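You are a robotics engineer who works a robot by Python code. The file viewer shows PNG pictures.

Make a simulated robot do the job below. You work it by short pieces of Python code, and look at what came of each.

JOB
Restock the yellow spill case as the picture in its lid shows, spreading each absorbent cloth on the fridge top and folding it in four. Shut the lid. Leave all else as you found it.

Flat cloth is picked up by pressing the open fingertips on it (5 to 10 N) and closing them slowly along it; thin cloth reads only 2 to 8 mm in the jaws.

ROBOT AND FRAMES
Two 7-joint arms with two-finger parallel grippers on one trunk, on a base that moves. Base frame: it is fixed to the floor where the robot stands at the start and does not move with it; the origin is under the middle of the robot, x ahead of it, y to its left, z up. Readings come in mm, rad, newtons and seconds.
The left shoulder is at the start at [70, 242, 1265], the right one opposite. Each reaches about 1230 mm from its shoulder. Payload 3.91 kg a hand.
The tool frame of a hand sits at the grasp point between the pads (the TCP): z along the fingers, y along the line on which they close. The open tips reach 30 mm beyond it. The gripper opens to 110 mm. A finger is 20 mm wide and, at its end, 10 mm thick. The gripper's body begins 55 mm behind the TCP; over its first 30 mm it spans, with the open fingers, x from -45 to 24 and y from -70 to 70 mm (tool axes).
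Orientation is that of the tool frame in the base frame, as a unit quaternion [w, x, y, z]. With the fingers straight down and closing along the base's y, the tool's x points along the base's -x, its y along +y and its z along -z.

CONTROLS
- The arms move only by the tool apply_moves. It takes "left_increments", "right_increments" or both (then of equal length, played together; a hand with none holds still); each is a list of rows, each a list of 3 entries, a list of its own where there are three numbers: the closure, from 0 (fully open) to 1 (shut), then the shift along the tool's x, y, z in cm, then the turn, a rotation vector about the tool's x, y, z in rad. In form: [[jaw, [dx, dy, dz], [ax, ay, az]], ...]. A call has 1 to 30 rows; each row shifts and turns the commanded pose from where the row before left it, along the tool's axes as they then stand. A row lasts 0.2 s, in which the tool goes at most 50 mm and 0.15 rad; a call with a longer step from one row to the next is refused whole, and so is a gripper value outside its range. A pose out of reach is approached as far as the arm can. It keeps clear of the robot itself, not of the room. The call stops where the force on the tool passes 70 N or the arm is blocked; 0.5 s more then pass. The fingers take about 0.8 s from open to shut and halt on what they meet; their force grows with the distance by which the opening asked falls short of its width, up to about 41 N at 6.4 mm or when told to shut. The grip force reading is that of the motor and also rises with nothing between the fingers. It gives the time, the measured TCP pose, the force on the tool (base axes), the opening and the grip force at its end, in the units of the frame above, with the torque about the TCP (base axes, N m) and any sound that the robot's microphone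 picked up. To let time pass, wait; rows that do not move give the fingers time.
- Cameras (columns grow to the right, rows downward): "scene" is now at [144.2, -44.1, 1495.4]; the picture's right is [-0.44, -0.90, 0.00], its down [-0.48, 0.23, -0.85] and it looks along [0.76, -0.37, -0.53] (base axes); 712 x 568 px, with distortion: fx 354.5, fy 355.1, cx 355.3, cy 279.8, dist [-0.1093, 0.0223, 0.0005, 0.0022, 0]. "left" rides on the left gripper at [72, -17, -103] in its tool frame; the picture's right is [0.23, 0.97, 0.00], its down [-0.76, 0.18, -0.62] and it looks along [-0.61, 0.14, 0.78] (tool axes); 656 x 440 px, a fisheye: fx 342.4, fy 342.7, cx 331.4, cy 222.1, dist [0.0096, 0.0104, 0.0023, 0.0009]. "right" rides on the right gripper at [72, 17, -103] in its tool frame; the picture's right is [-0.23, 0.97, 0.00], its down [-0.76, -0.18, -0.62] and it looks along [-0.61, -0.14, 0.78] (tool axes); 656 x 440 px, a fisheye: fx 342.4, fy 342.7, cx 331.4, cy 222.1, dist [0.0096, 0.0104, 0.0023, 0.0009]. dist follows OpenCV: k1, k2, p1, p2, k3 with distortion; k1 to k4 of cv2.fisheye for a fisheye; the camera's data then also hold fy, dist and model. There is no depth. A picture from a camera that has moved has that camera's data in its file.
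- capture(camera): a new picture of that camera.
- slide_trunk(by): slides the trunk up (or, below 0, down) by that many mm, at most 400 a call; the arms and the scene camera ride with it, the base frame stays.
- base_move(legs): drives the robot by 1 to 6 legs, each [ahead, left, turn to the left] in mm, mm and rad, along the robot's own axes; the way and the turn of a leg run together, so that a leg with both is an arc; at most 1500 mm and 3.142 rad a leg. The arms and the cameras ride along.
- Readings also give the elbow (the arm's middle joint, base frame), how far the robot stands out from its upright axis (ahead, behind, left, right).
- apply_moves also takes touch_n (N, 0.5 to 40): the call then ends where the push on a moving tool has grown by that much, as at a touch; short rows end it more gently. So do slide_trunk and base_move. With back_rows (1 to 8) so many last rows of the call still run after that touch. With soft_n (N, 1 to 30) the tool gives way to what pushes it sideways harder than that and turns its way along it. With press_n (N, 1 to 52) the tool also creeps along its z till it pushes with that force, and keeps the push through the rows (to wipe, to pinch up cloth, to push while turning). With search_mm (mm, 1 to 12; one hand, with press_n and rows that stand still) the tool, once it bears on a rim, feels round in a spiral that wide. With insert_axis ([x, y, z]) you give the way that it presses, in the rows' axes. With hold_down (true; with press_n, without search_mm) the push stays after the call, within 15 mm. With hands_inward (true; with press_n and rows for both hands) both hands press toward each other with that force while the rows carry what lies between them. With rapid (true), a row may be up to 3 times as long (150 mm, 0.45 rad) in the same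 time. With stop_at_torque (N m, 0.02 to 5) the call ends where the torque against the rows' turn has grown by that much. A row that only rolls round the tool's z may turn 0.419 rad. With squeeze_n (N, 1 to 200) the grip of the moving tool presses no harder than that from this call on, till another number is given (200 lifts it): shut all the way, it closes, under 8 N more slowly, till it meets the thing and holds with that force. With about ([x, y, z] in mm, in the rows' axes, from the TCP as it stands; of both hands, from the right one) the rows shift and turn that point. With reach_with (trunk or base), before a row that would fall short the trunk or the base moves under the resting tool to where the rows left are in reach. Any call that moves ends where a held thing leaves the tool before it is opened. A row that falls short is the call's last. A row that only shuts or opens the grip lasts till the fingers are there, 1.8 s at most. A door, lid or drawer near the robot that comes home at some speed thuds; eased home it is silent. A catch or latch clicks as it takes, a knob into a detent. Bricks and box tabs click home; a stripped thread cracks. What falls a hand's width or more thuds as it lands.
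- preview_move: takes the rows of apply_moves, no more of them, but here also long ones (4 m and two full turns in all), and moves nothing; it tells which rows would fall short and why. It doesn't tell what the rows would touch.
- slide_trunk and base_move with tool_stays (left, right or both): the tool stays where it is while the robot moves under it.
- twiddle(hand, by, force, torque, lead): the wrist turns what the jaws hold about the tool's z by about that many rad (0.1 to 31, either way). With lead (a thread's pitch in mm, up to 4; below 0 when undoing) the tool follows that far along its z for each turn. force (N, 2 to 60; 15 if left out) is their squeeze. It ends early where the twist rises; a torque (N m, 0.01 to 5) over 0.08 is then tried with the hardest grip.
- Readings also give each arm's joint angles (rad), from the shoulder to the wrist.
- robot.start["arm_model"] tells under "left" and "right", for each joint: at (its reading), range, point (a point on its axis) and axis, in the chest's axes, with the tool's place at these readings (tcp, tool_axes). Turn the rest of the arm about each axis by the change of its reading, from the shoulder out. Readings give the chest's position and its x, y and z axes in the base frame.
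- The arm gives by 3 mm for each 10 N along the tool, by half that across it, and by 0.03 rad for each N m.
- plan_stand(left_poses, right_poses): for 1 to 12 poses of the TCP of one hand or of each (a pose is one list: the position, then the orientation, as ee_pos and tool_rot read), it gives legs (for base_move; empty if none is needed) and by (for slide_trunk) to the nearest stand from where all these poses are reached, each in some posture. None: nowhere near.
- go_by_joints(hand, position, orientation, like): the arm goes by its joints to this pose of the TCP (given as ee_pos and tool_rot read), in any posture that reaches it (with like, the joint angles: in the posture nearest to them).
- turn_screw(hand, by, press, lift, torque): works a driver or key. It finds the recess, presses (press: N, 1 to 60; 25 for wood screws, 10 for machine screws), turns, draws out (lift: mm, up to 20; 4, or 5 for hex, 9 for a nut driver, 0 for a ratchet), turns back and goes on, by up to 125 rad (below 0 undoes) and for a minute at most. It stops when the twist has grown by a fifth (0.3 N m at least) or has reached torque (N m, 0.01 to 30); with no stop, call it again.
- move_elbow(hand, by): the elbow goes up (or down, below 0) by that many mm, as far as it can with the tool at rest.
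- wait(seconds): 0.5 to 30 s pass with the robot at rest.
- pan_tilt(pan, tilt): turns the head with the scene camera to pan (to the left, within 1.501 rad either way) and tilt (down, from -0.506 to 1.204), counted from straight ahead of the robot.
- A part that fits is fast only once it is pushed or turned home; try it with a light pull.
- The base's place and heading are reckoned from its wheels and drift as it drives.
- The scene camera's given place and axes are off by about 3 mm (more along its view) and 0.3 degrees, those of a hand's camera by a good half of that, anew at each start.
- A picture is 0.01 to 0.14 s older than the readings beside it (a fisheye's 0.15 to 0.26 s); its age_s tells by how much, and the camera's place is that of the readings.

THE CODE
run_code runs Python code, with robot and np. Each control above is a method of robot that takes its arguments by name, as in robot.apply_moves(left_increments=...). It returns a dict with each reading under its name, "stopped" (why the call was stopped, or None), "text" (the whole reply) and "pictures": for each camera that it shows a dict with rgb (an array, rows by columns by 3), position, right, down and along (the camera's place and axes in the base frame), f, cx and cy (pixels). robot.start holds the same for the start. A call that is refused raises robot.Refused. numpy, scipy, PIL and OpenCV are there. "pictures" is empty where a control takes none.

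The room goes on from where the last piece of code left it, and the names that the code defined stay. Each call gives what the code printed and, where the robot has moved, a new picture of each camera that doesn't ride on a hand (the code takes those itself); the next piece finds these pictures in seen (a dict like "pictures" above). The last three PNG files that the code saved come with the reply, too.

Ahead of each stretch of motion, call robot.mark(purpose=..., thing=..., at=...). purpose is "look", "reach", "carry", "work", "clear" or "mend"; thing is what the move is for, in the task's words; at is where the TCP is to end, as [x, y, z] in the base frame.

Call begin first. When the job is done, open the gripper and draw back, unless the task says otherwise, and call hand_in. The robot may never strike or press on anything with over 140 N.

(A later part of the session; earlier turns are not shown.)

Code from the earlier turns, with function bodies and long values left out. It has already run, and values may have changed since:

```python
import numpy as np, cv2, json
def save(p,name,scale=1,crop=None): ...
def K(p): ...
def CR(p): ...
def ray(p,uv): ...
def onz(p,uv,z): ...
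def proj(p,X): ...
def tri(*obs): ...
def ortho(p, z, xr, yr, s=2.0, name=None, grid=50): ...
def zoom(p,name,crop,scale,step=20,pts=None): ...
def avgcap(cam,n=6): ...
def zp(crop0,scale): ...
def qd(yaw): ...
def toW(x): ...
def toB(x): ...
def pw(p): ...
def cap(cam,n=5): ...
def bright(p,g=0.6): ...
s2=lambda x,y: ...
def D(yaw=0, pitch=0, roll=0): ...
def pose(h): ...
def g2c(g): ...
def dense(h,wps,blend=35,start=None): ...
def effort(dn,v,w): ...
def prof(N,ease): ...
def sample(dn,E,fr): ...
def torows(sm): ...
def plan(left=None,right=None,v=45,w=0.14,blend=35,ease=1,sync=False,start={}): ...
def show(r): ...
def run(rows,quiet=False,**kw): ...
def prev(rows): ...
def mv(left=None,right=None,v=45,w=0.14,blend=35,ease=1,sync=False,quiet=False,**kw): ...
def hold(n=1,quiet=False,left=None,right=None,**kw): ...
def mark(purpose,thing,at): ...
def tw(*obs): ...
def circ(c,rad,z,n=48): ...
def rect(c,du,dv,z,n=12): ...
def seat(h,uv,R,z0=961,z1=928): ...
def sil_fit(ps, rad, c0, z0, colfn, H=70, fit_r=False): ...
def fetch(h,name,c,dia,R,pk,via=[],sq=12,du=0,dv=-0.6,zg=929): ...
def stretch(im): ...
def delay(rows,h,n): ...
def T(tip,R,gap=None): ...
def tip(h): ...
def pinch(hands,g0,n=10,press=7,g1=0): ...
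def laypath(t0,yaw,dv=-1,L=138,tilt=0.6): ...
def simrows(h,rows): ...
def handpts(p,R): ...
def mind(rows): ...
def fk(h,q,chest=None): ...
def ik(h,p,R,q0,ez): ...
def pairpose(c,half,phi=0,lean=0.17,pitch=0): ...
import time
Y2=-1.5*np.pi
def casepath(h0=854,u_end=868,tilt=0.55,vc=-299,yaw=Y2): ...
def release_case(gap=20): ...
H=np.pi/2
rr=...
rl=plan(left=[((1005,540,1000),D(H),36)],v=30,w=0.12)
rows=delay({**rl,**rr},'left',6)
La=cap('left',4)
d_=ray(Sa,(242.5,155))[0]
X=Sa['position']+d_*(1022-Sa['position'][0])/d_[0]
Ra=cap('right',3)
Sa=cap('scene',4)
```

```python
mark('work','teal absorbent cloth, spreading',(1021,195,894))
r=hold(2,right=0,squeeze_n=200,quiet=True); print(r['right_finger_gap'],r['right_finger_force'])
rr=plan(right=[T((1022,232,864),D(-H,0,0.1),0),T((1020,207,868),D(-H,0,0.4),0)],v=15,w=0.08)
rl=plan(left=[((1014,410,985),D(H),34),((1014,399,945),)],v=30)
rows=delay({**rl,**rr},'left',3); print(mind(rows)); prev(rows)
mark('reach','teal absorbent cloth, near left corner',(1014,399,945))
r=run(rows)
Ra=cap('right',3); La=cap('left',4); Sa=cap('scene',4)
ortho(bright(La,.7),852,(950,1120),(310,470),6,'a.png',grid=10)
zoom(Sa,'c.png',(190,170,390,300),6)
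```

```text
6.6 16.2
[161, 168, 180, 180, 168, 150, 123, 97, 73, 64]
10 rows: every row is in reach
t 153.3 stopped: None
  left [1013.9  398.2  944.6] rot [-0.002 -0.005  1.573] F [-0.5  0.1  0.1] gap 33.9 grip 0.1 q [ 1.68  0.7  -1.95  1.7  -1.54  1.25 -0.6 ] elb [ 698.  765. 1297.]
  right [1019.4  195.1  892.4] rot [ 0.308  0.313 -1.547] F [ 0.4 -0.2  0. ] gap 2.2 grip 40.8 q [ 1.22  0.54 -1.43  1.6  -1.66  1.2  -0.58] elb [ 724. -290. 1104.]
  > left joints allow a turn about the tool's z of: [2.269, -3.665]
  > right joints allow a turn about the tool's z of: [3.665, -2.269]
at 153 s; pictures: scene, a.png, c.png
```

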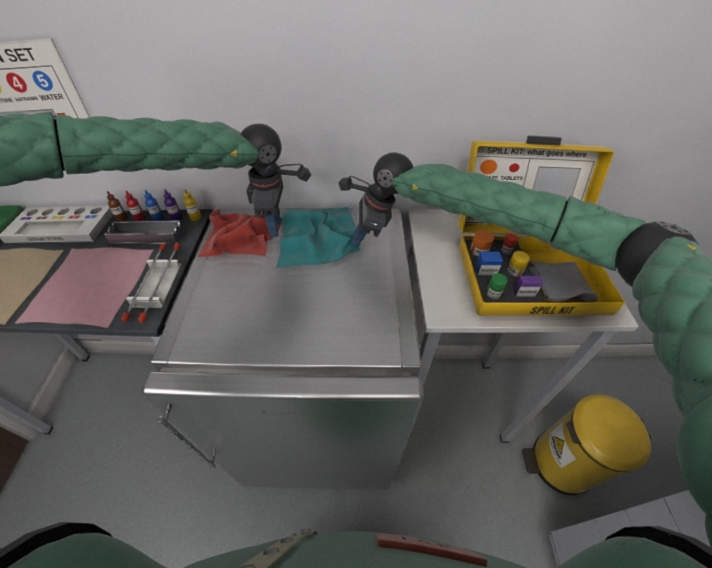

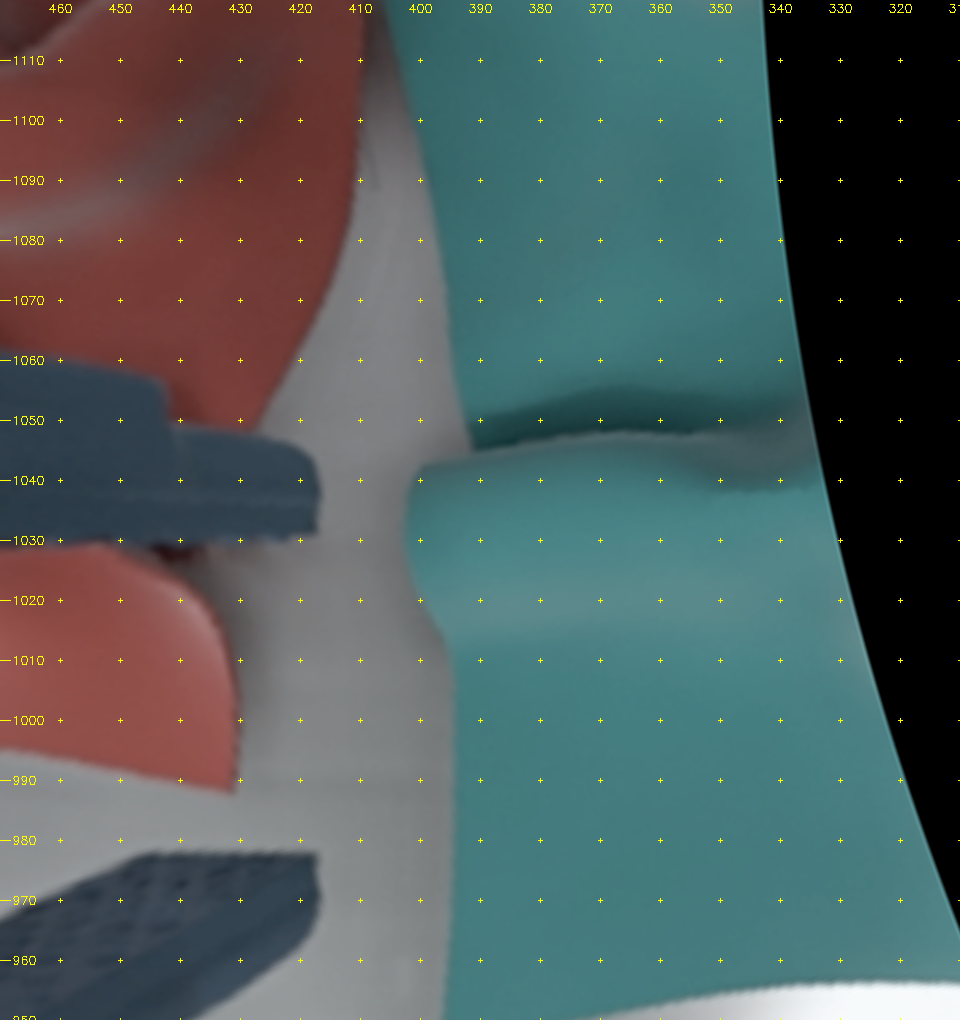

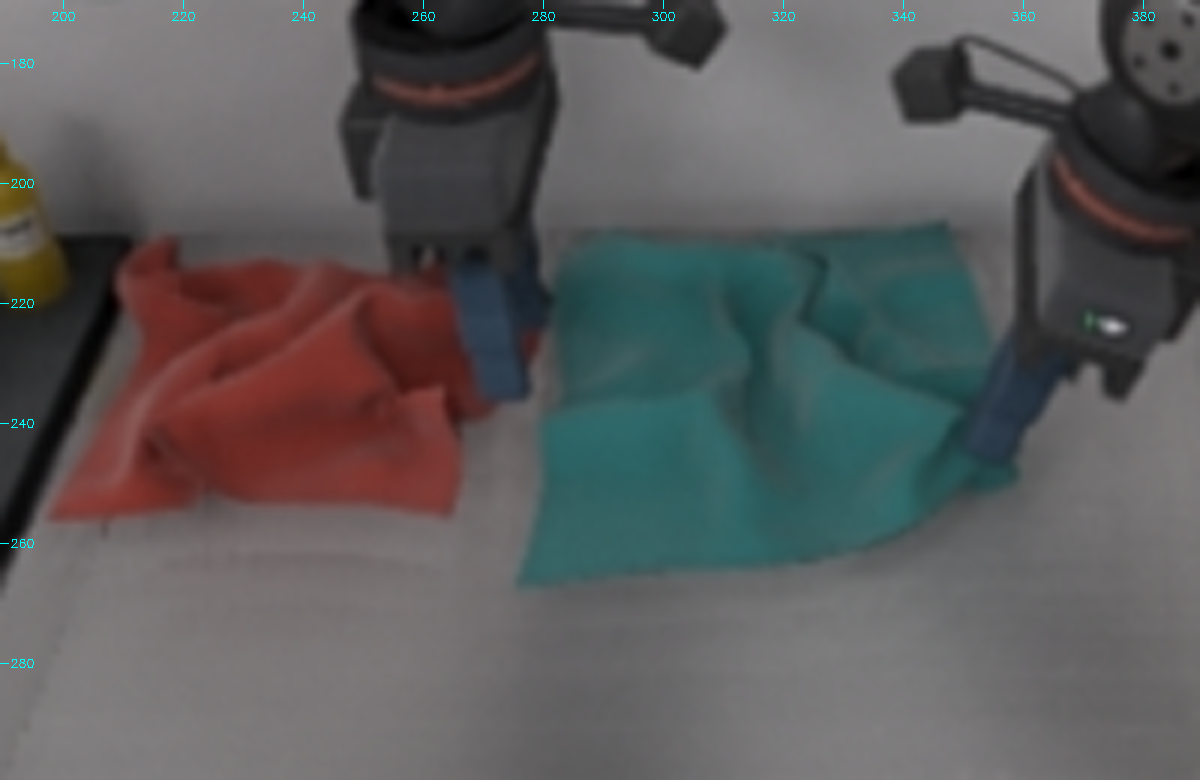

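```python
ortho(bright(La,.7),852,(900,1060),(280,440),6,'a.png',grid=10)
ortho(Sa,855,(880,1220),(150,470),3,'b.png',grid=50);
```

```text
at 153 s; pictures: a.png, b.png
```

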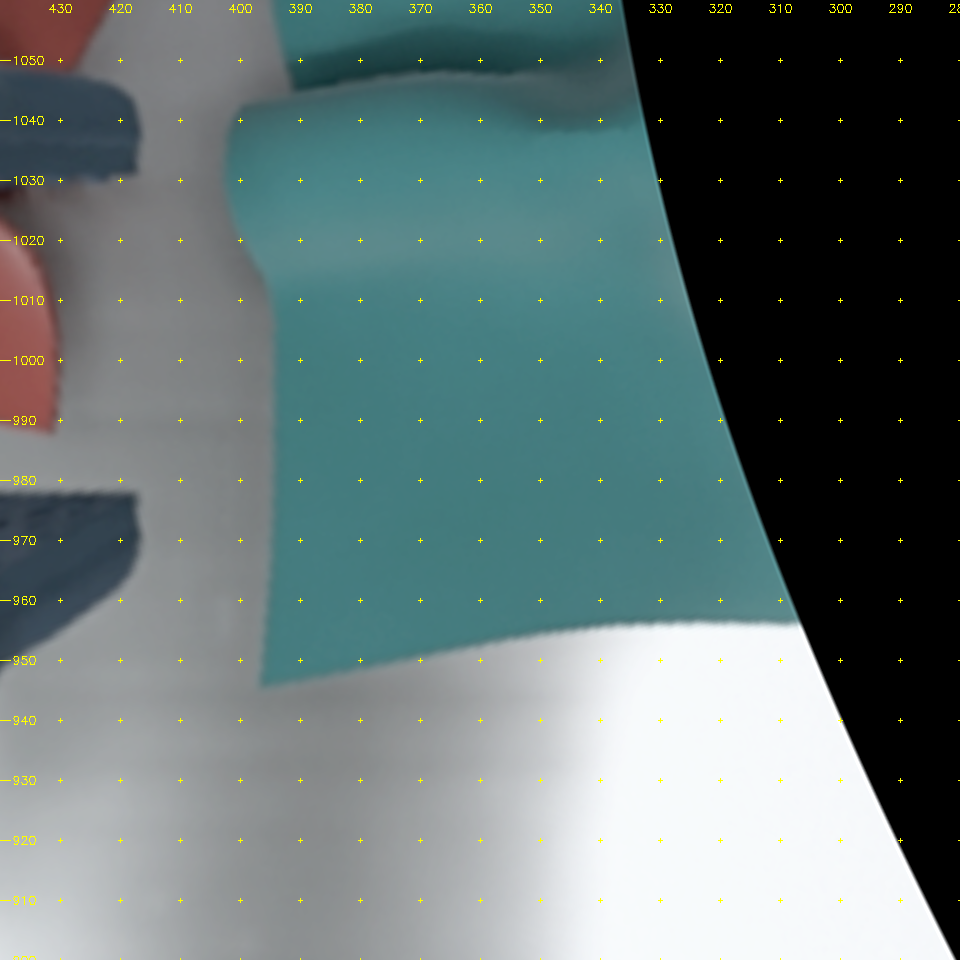

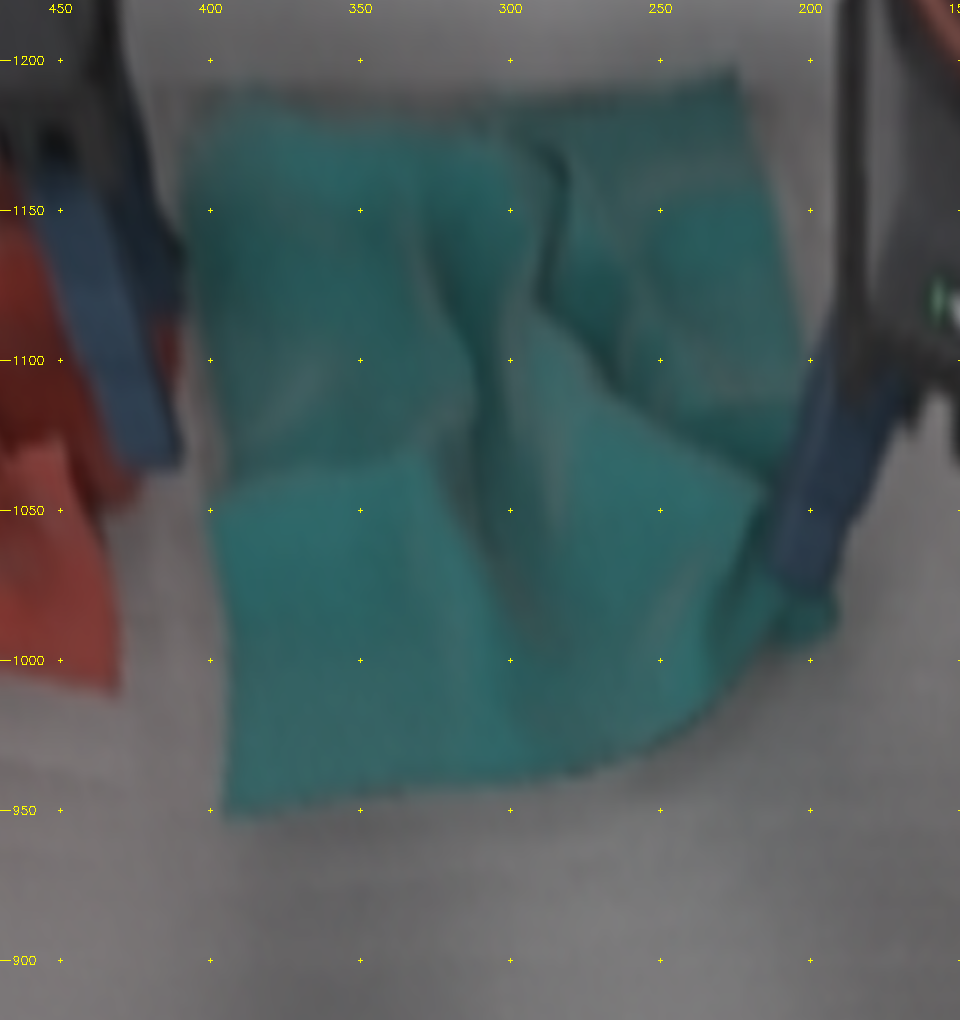

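```python
mark('reach','teal absorbent cloth, near left corner',(977,380,882))
rows=plan(left=[((977,380,910),D(H),34),((977,380,885),)],v=25,blend=20); prev(rows)
r=run(rows,quiet=True,squeeze_n=200)
mark('work','teal absorbent cloth',(977,380,882))
r=hold(3,left=34,press_n=7,quiet=True)
r=pinch(['left'],34,n=7)
La=cap('left',3); Sa=cap('scene',4)
save(bright(La,.7),'b.png',2); zoom(Sa,'c.png',(190,170,390,300),6)
```

```text
5 rows: every row is in reach
t 158.8 stopped: None
  left [976.6 380.  881.6] rot [-0.005  0.002  1.564] F [-0.8  0.7  6.7] gap 2.3 grip 41.3 q [ 1.61  0.7  -1.97  1.75 -1.62  1.19 -0.52] elb [ 702.  764. 1265.]
  right [1019.5  194.8  892.5] rot [ 0.308  0.313 -1.547] F [ 0.3 -0.4 -0.2] gap 2.2 grip 41.2 q [ 1.22  0.54 -1.43  1.59 -1.66  1.2  -0.58] elb [ 725. -290. 1104.]
  > left joints allow a turn about the tool's z of: [2.443, -3.491]
at 159 s; pictures: scene, b.png, c.png
```

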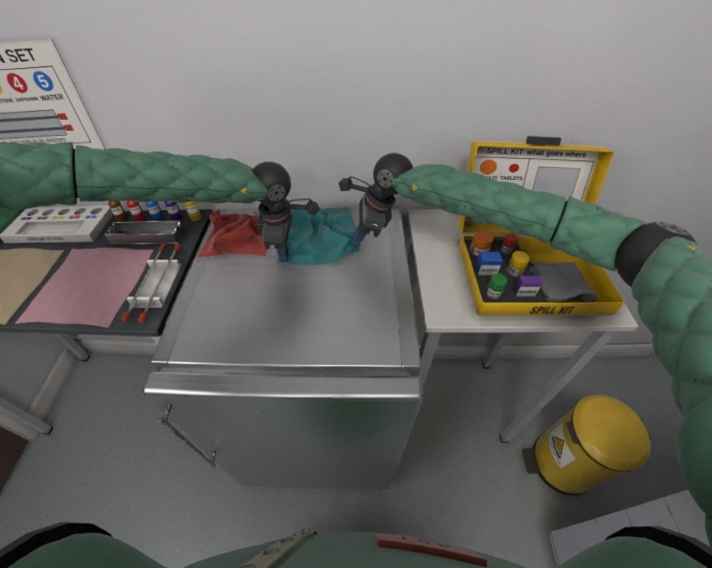

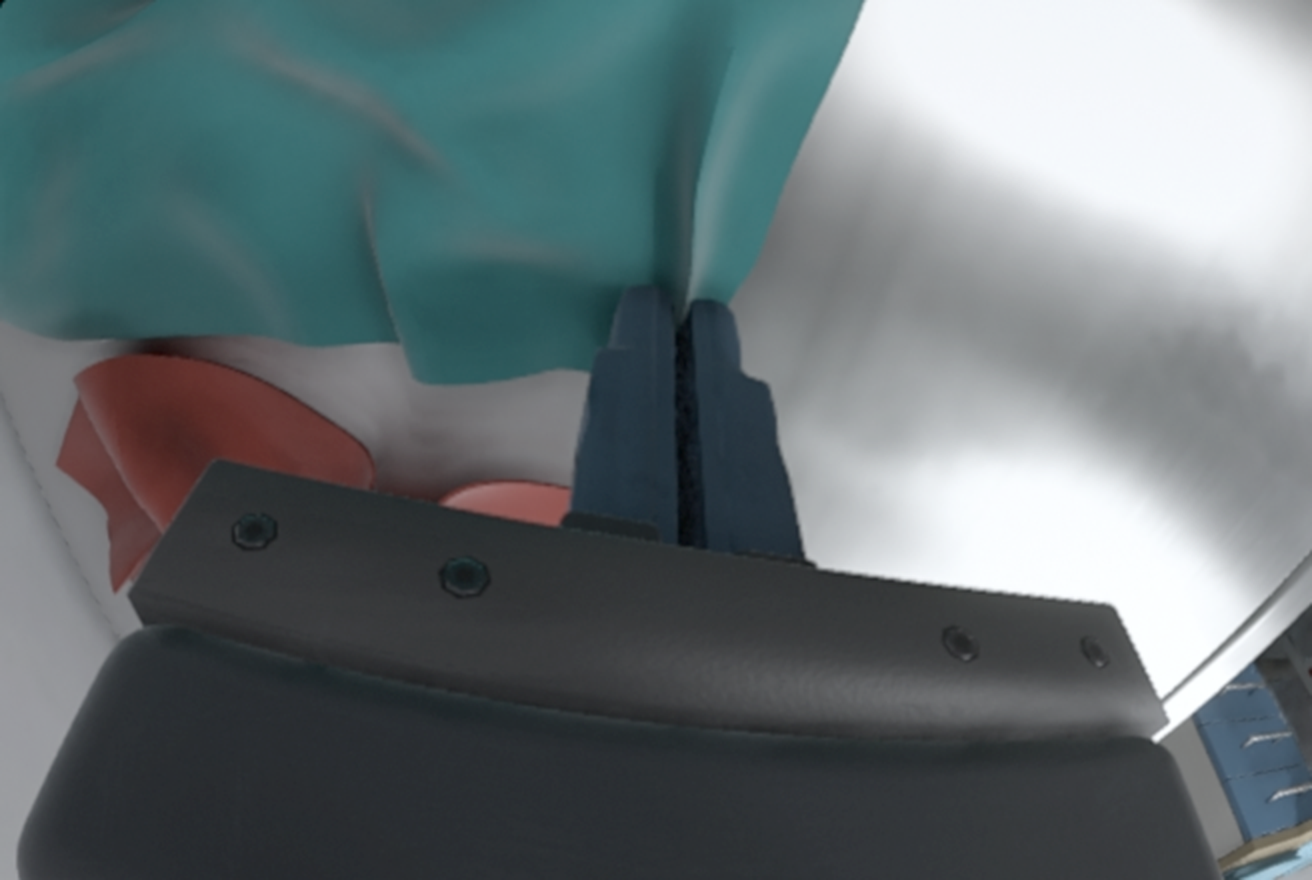

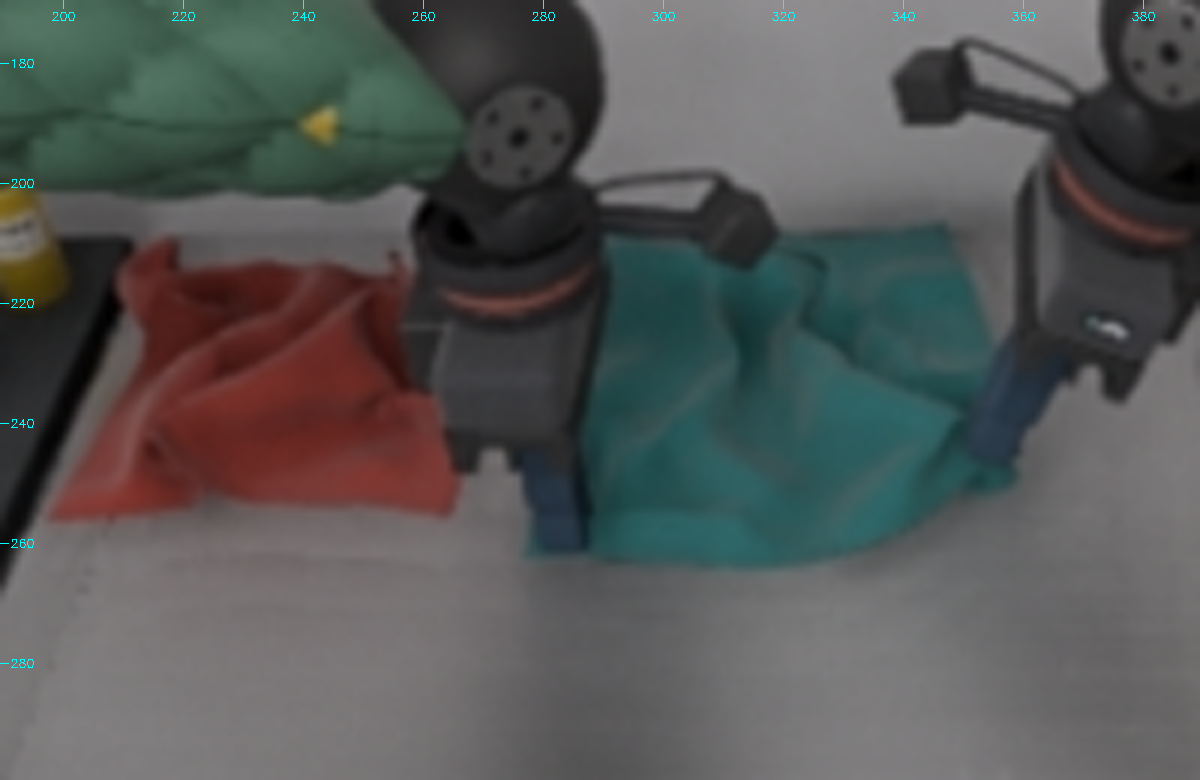

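```python
mark('work','teal absorbent cloth, spreading',(1000,380,1140))
rows=plan(left=[T((985,379,930),D(H,0,-0.12),0),T((1005,378,1112),D(H,0,-0.15),0)],right=[T((1005,166,935),D(-H,0,0.25),0),T((1005,157,1112),D(-H,0,0.15),0)],v=28,ease=2,sync=True)
print(mind(rows)); prev(rows); r=run(rows); time.sleep(1)
Sa=cap('scene',3); zoom(Sa,'c.png',(190,60,450,300),4)
print(tip('left'),tip('right'))
```

```text
[71, 71, 73, 76, 77, 76, 75, 74, 73, 73, 72, 72]
12 rows: every row is in reach
t 161.7 stopped: None
  left [1005.3  377.2 1138.6] rot [-0.127  0.127  1.563] F [ -0.3 -19.    0.2] gap 2.3 grip 40.9 q [ 1.82  0.76 -1.77  1.74 -1.31  1.38 -0.64] elb [ 670.  790. 1358.]
  right [1004.2  156.2 1141. ] rot [ 0.129  0.136 -1.558] F [ 0.5 18.5 -0.3] gap 2.2 grip 40.8 q [ 1.52  0.57 -1.37  1.7  -1.52  1.6  -0.45] elb [ 744. -303. 1249.]
  > left joints allow a turn about the tool's z of: [2.269, -3.84]
  > right joints allow a turn about the tool's z of: [3.491, -2.443]
[1005.27252288  372.35788071 1108.99077009] [1004.0143496   161.27707732 1111.42551615]
at 163 s; pictures: scene, c.png
```

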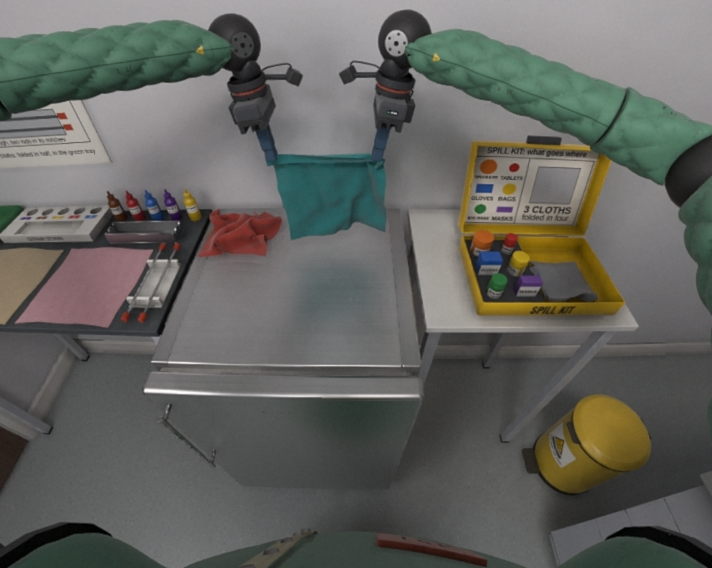

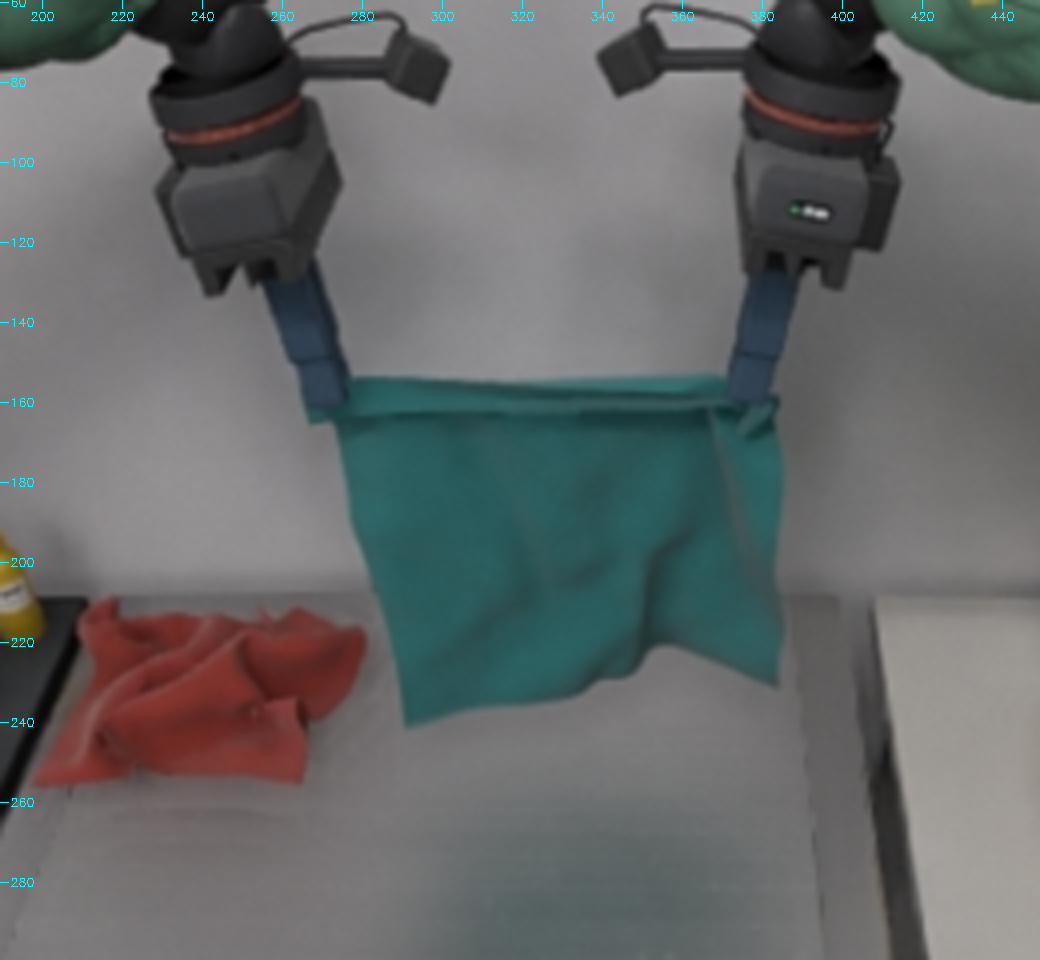

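```python
stL=T((1005,378,1112),D(H,0,-0.15))[:2]; stR=T((1005,157,1112),D(-H,0,0.15))[:2]
def spreadpath(v,yaw,roll,u0=1005,ue=746):
    R=D(yaw,0,roll)
    return [T((u0-2,v,850+232),R,0),T((u0-25,v,850+200),R),T((880,v,850+115),R),T((ue+35,v,850+42),R),T((ue,v,850+24),R)]
rows=plan(left=spreadpath(371.5,H,-0.14),right=spreadpath(163.5,-H,0.14),v=24,ease=2,sync=True,start={'left':stL,'right':stR})
prev(rows)
mark('work','teal absorbent cloth, spreading',(746,375,904))
r=run(rows)
Sa=cap('scene',4); La=cap('left',3); Ra=cap('right',3)
zoom(Sa,'c.png',(220,200,440,380),5); save(bright(La,.7),'a.png',1.5); save(bright(Ra,.7),'b.png',1.5)
print(tip('left'),tip('right'))
```

```text
18 rows: every row is in reach
t 168.8 stopped: None
  left [745.5 374.5 901.6] rot [-0.113  0.117  1.568] F [-0.2 -5.4  0. ] gap 2.3 grip 41.6 q [ 1.6   0.94 -1.99  2.29 -1.81  1.12 -0.2 ] elb [ 612.  858. 1257.]
  right [745.9 159.5 903.7] rot [ 0.114  0.115 -1.565] F [ 0.6  5.  -0.1] gap 2.2 grip 40.7 q [ 1.24  0.71 -1.59  2.23 -1.91  1.4  -0.04] elb [ 681. -366. 1123.]
  > left joints allow a turn about the tool's z of: [2.793, -3.142]
  > right joints allow a turn about the tool's z of: [3.316, -2.967]
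[745.46604843 370.11351187 871.9195834 ] [745.9013759  163.88519898 874.01891221]
at 169 s; pictures: scene, c.png, a.png, b.png
```

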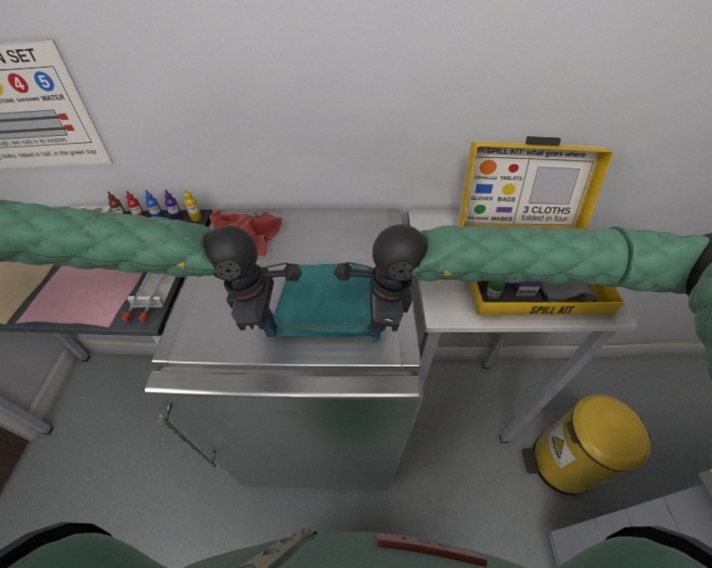

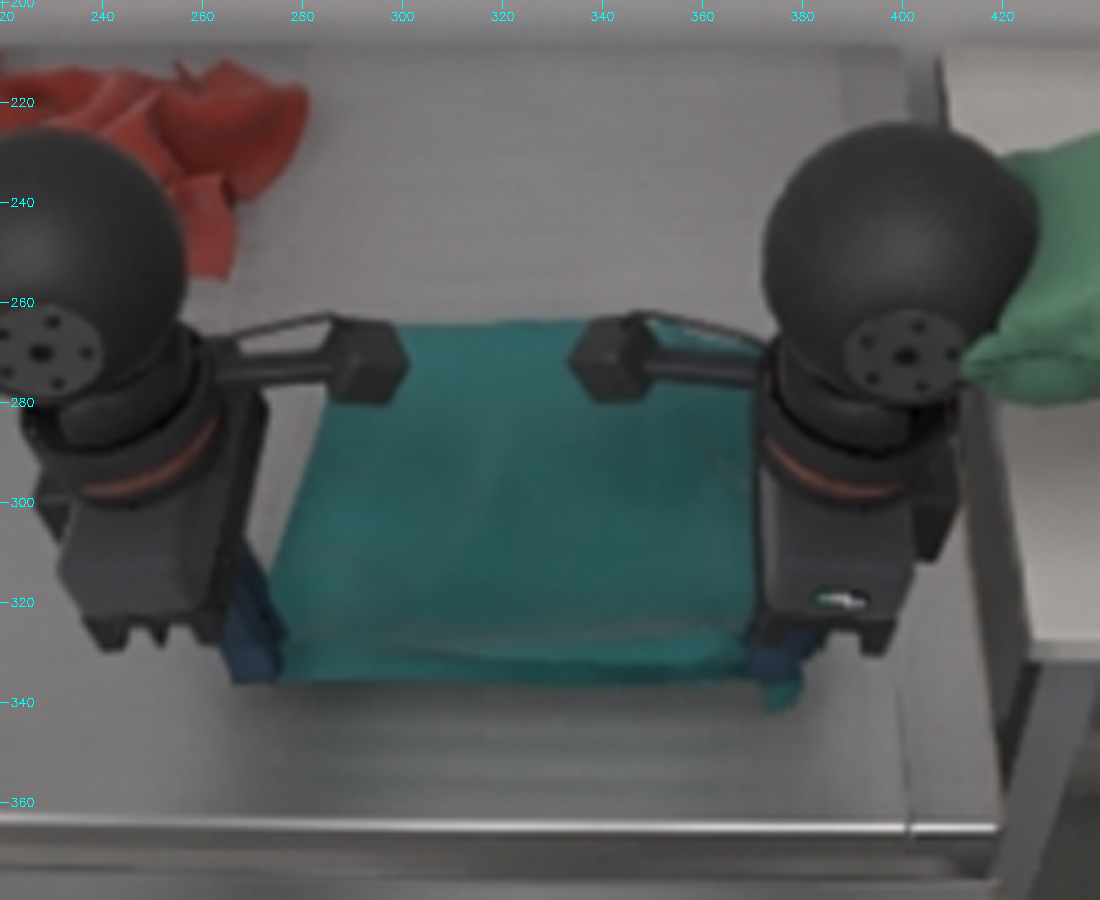

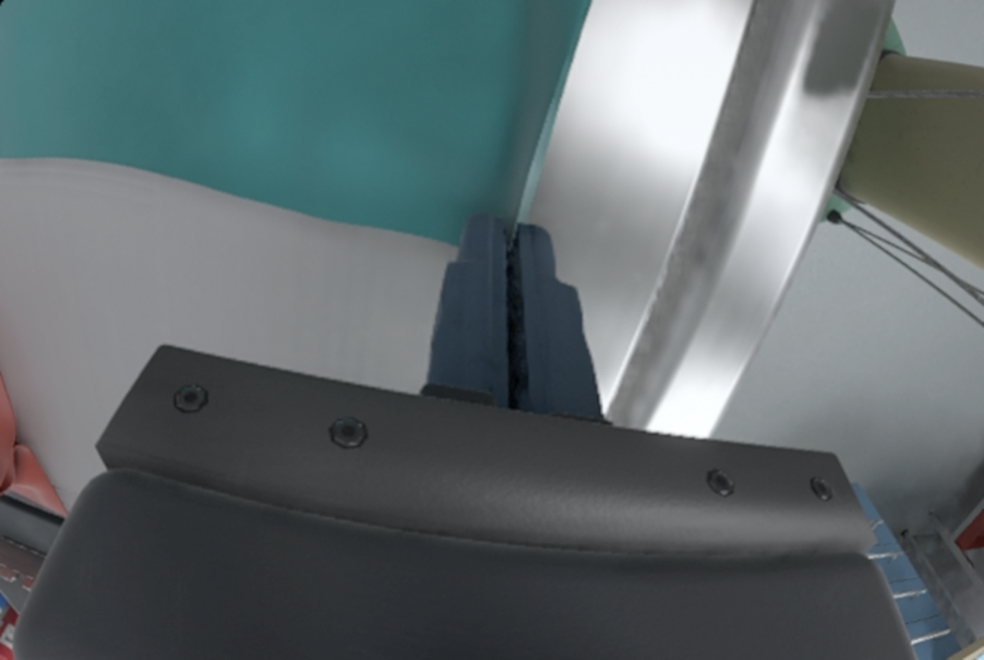

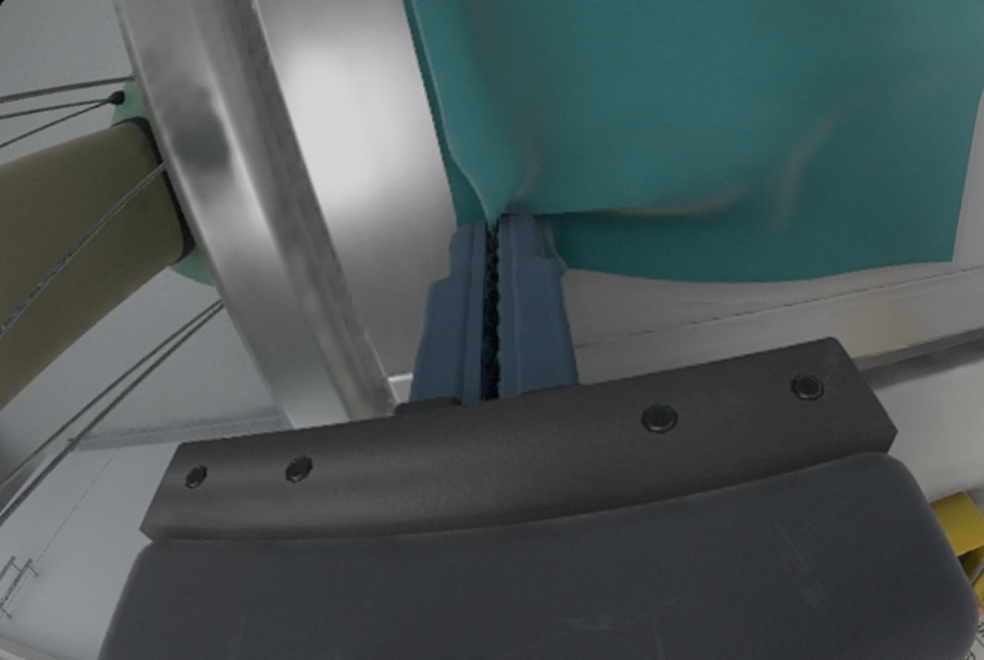

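```python
RL=D(H,0,-0.14); RR=D(-H,0,0.14)
st={'left':T((745.5,371.5,873),RL)[:2],'right':T((746,162.5,874),RR)[:2]}
rows=plan(left=[T((749,369.5,865),RL),T((760,369,856),RL)],right=[T((749,164.5,865),RR),T((760,165,856),RR)],v=8,ease=1,sync=True,start=st,blend=6)
mark('work','teal absorbent cloth, spreading',(760,373,884))
r=run(rows)
Sa=cap('scene',4); La=cap('left',3); Ra=cap('right',3)
zoom(Sa,'c.png',(240,290,420,370),7); zoom(bright(La,.7),'a.png',(230,0,450,240),4); zoom(bright(Ra,.7),'b.png',(230,0,450,240),4)
print(tip('left'),tip('right'))
```

```text
t 170.0 stopped: None
  left [760.4 372.9 885.1] rot [-0.108  0.113  1.568] F [-0.7 -1.   2. ] gap 2.3 grip 40.7 q [ 1.57  0.92 -2.    2.24 -1.82  1.11 -0.22] elb [ 620.  851. 1249.]
  right [759.6 161.7 885.3] rot [ 0.114  0.115 -1.565] F [0.2 0.8 0.9] gap 2.2 grip 40.8 q [ 1.23  0.7  -1.6   2.18 -1.92  1.38 -0.07] elb [ 683. -361. 1115.]
  > left joints allow a turn about the tool's z of: [2.793, -3.316]
  > right joints allow a turn about the tool's z of: [3.491, -2.967]
[760.29561126 368.6687031  855.39547459] [759.55038612 166.07255356 855.61891221]
at 170 s; pictures: scene, c.png, a.png, b.png
```

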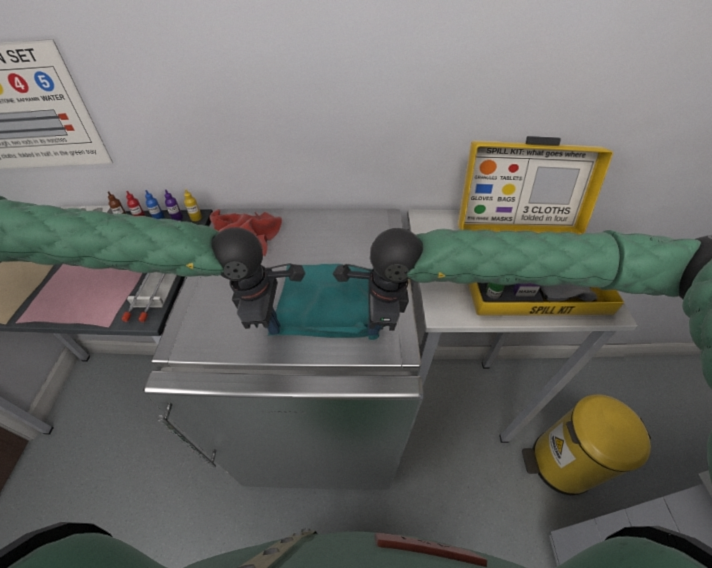

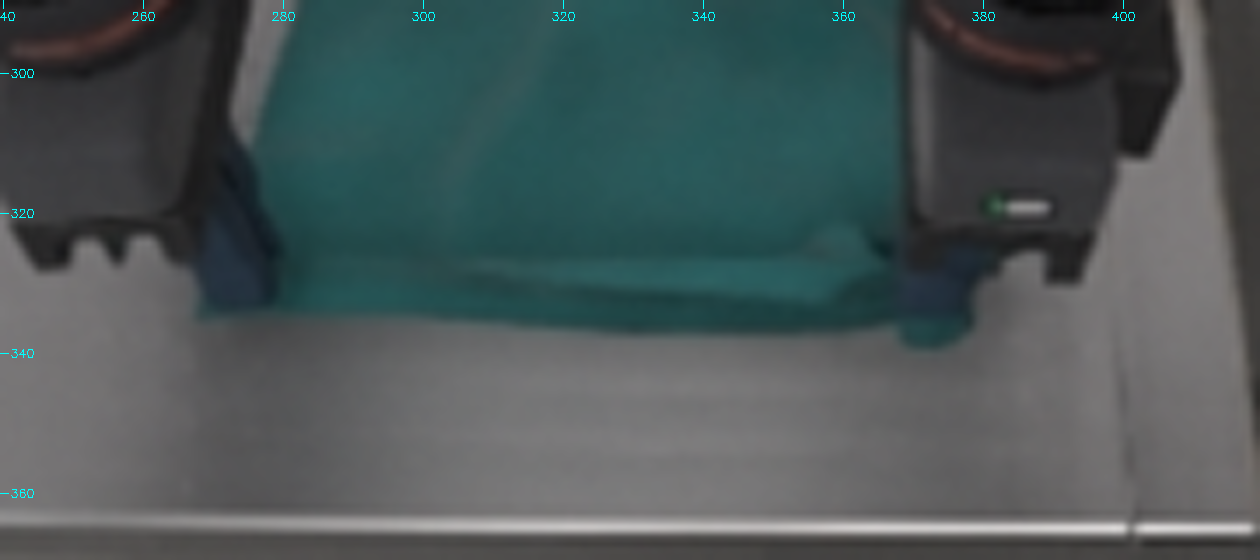

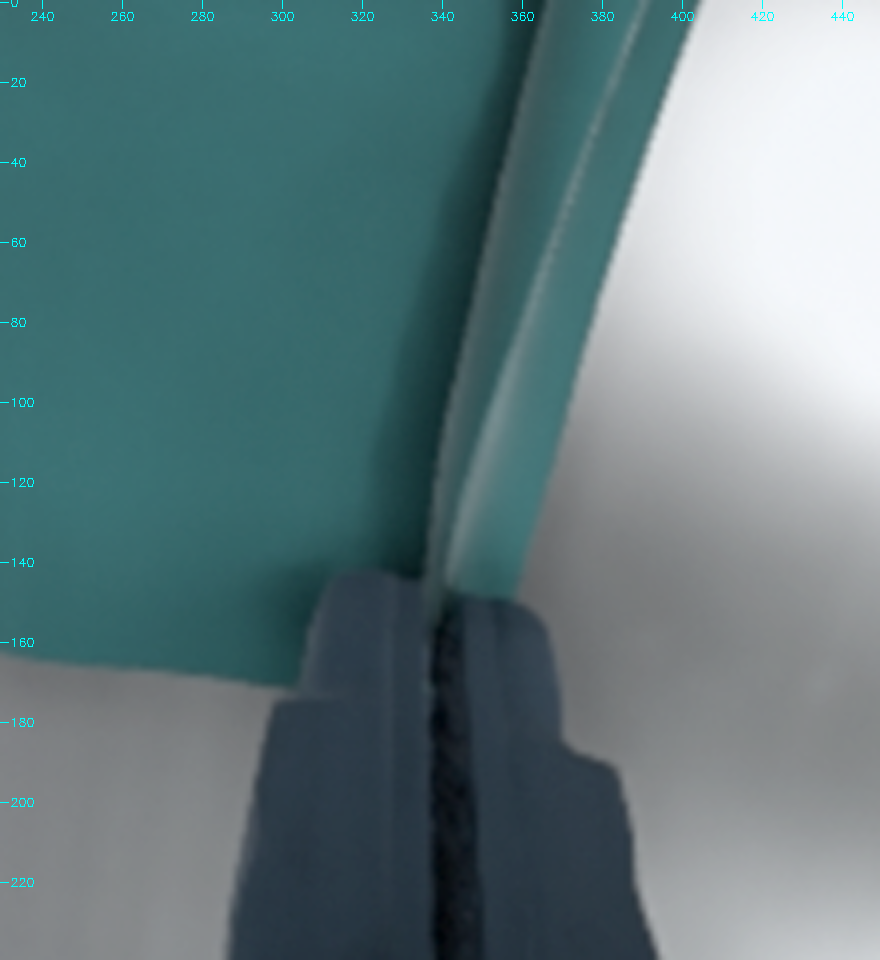

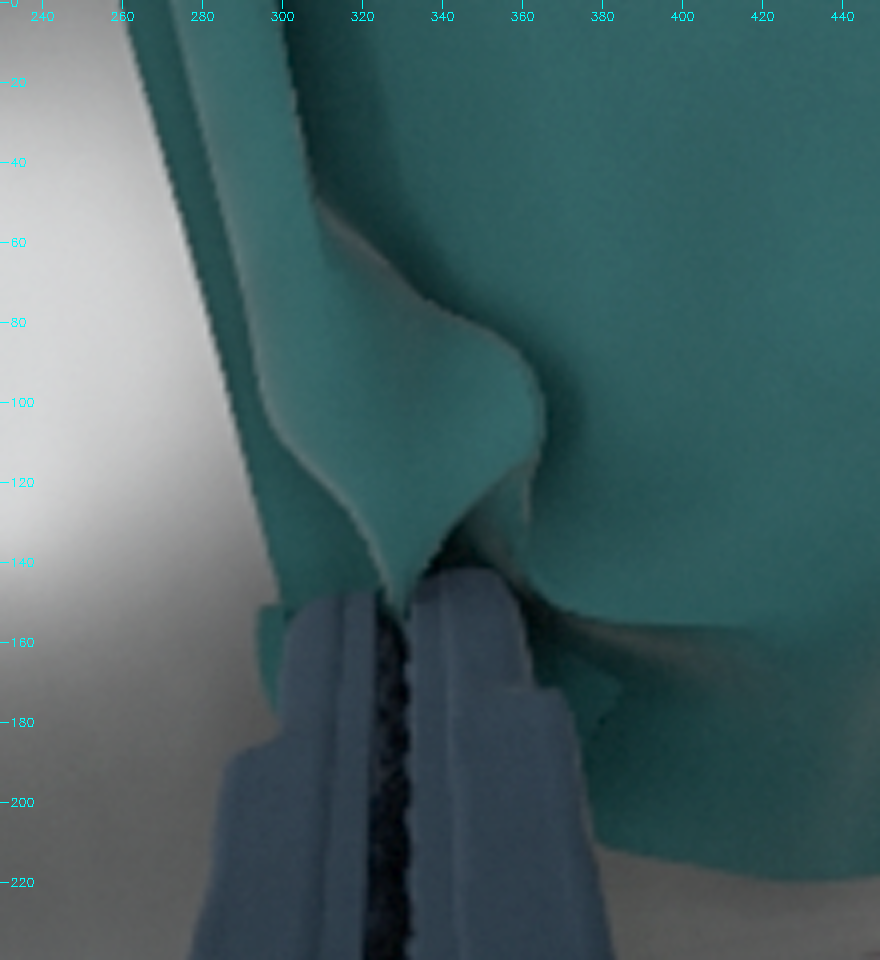

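```python
def strokerows(h,d,g0,g1,n):
    p,R=pose(h); s=(R.inv().apply(np.array(d,float))/10/n).tolist()
    return [[g2c(g),s,[0,0,0]] for g in np.linspace(g0,g1,n+1)[1:]]
rows={'left':[[1,[0,0,0],[0,0,0]]]+strokerows('left',(-27,3,0),3,35,7),'right':[[1,[0,0,0],[0,0,0]]]+strokerows('right',(-27,-15,0),3,35,7)}
mark('work','teal absorbent cloth, spreading',(733,376,883))
r=run(rows,press_n=4)
Sa=cap('scene',4); La=cap('left',3); Ra=cap('right',3)
zoom(Sa,'c.png',(240,250,420,370),7); save(bright(La,.7),'a.png',1.5); save(bright(Ra,.7),'b.png',1.5)
```

```text
t 172.0 stopped: None
  left [733.2 375.6 882.4] rot [-0.108  0.11   1.568] F [1.  0.  4.1] gap 35.2 grip 0.1 q [ 1.56  0.94 -2.    2.29 -1.86  1.11 -0.18] elb [ 611.  859. 1243.]
  right [732.6 147.3 883.8] rot [ 0.117  0.106 -1.565] F [1.3 0.4 3.8] gap 35.0 grip 0.1 q [ 1.21  0.73 -1.6   2.25 -1.96  1.38 -0.04] elb [ 668. -378. 1112.]
  > left joints allow a turn about the tool's z of: [2.967, -3.316]
  > right joints allow a turn about the tool's z of: [3.316, -3.142]
at 172 s; pictures: scene, c.png, a.png, b.png
```

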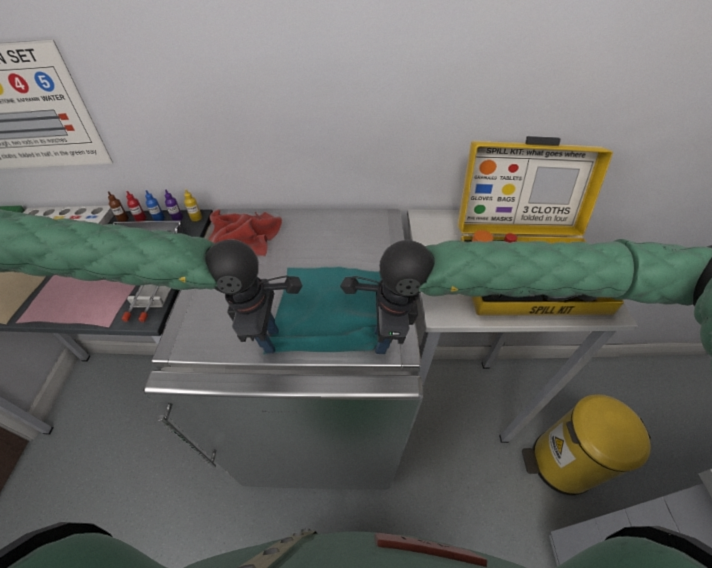

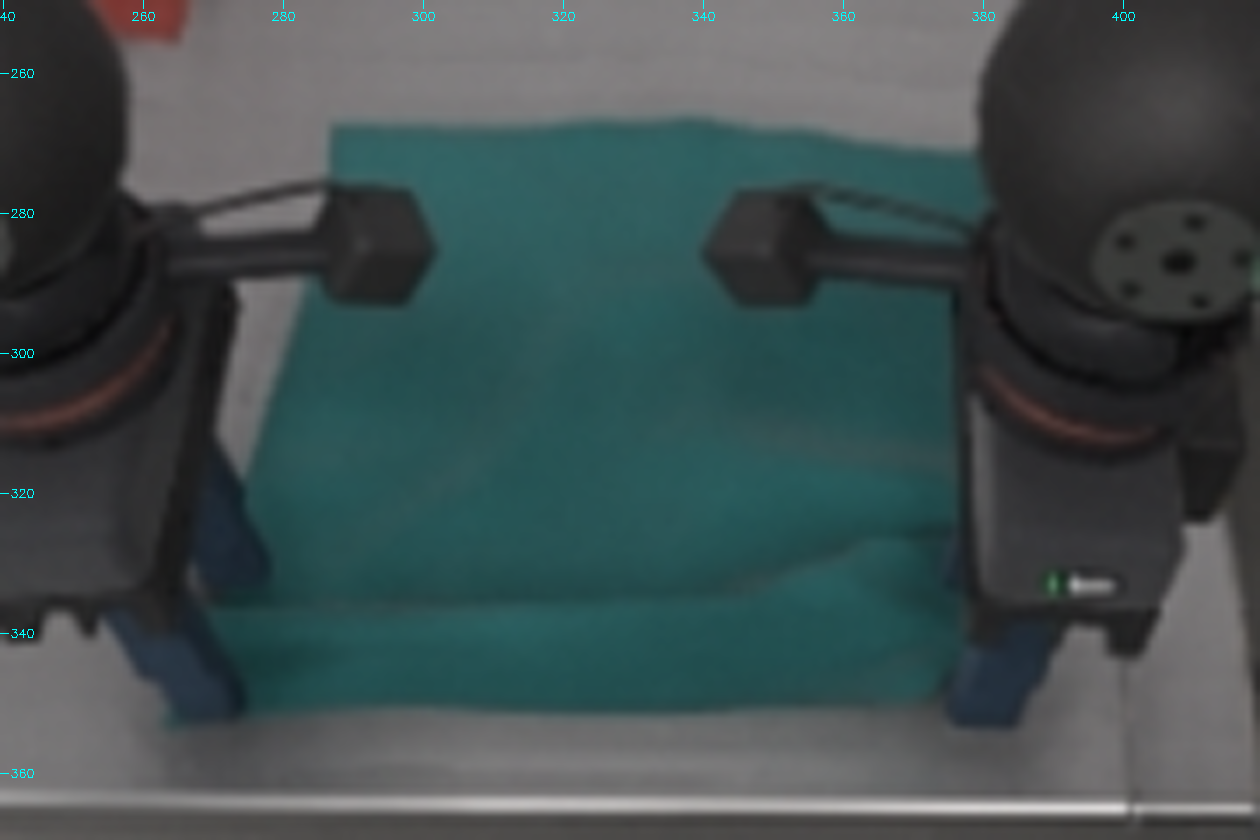

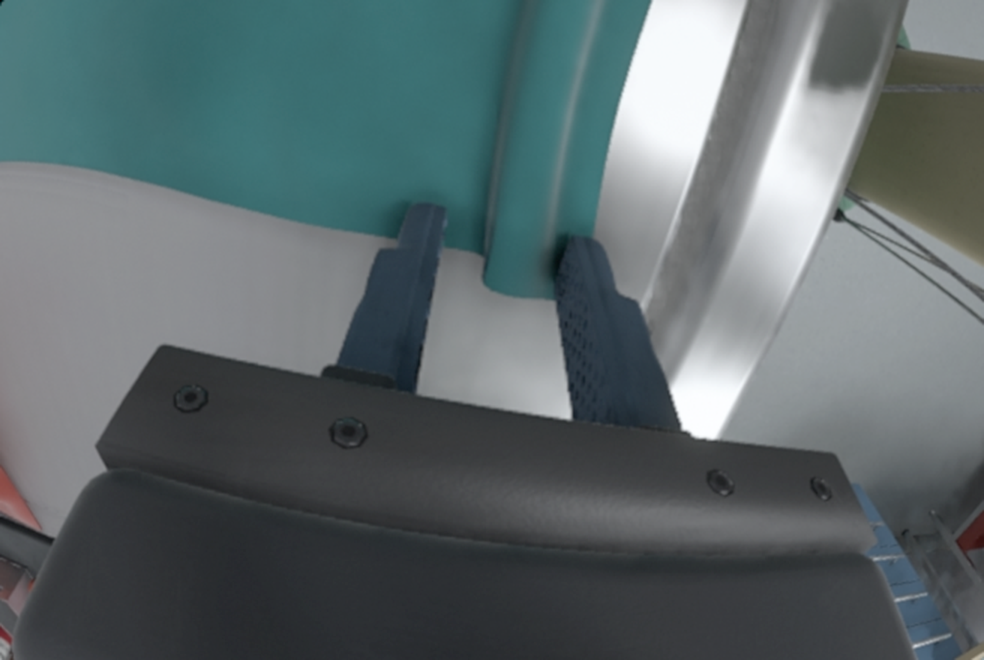

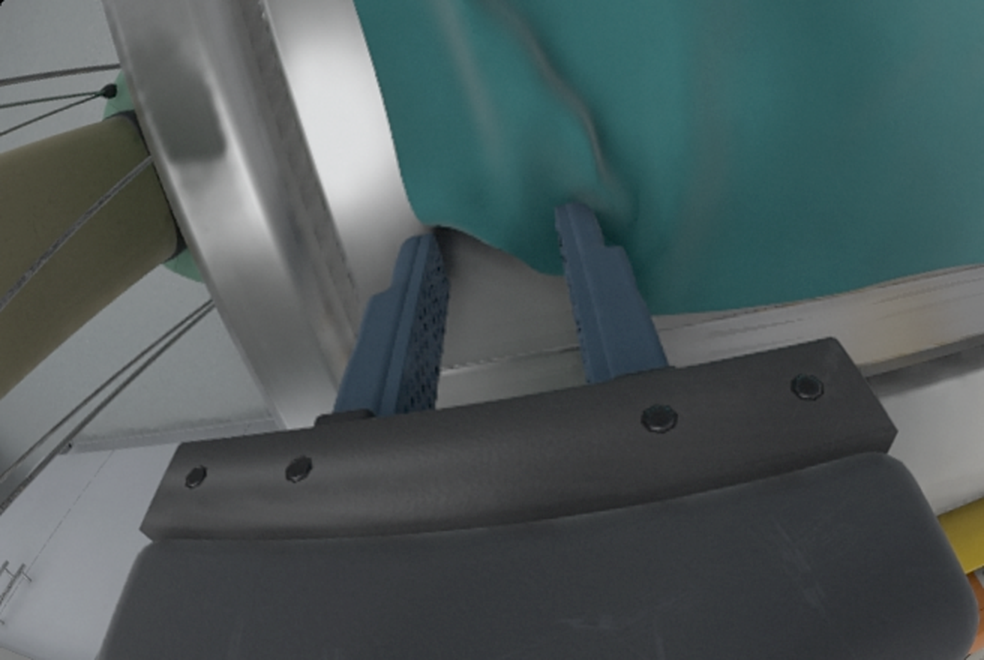

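```python
mark('clear','teal absorbent cloth',(735,385,970))
pl=pose('left')[0]; pr=pose('right')[0]
r=mv(left=[(pl+[0,4,30],RL),((735,400,975),D(H-0.3,0,-0.1),44)],right=[(pr+[0,-4,30],RR),((740,130,970),D(-H,0,0.1),40)],v=28,sync=True,quiet=True)
Sa=cap('scene',4); La=cap('left',3); Ra=cap('right',3)
ortho(Sa,855,(670,1010),(80,440),3,'c.png',grid=50)
ortho(bright(Ra,.7),852,(680,1000),(90,260),4,'a.png',grid=10)
ortho(bright(La,.7),852,(680,1000),(260,430),4,'b.png',grid=10);
```

```text
at 174 s; pictures: scene, c.png, a.png, b.png
```

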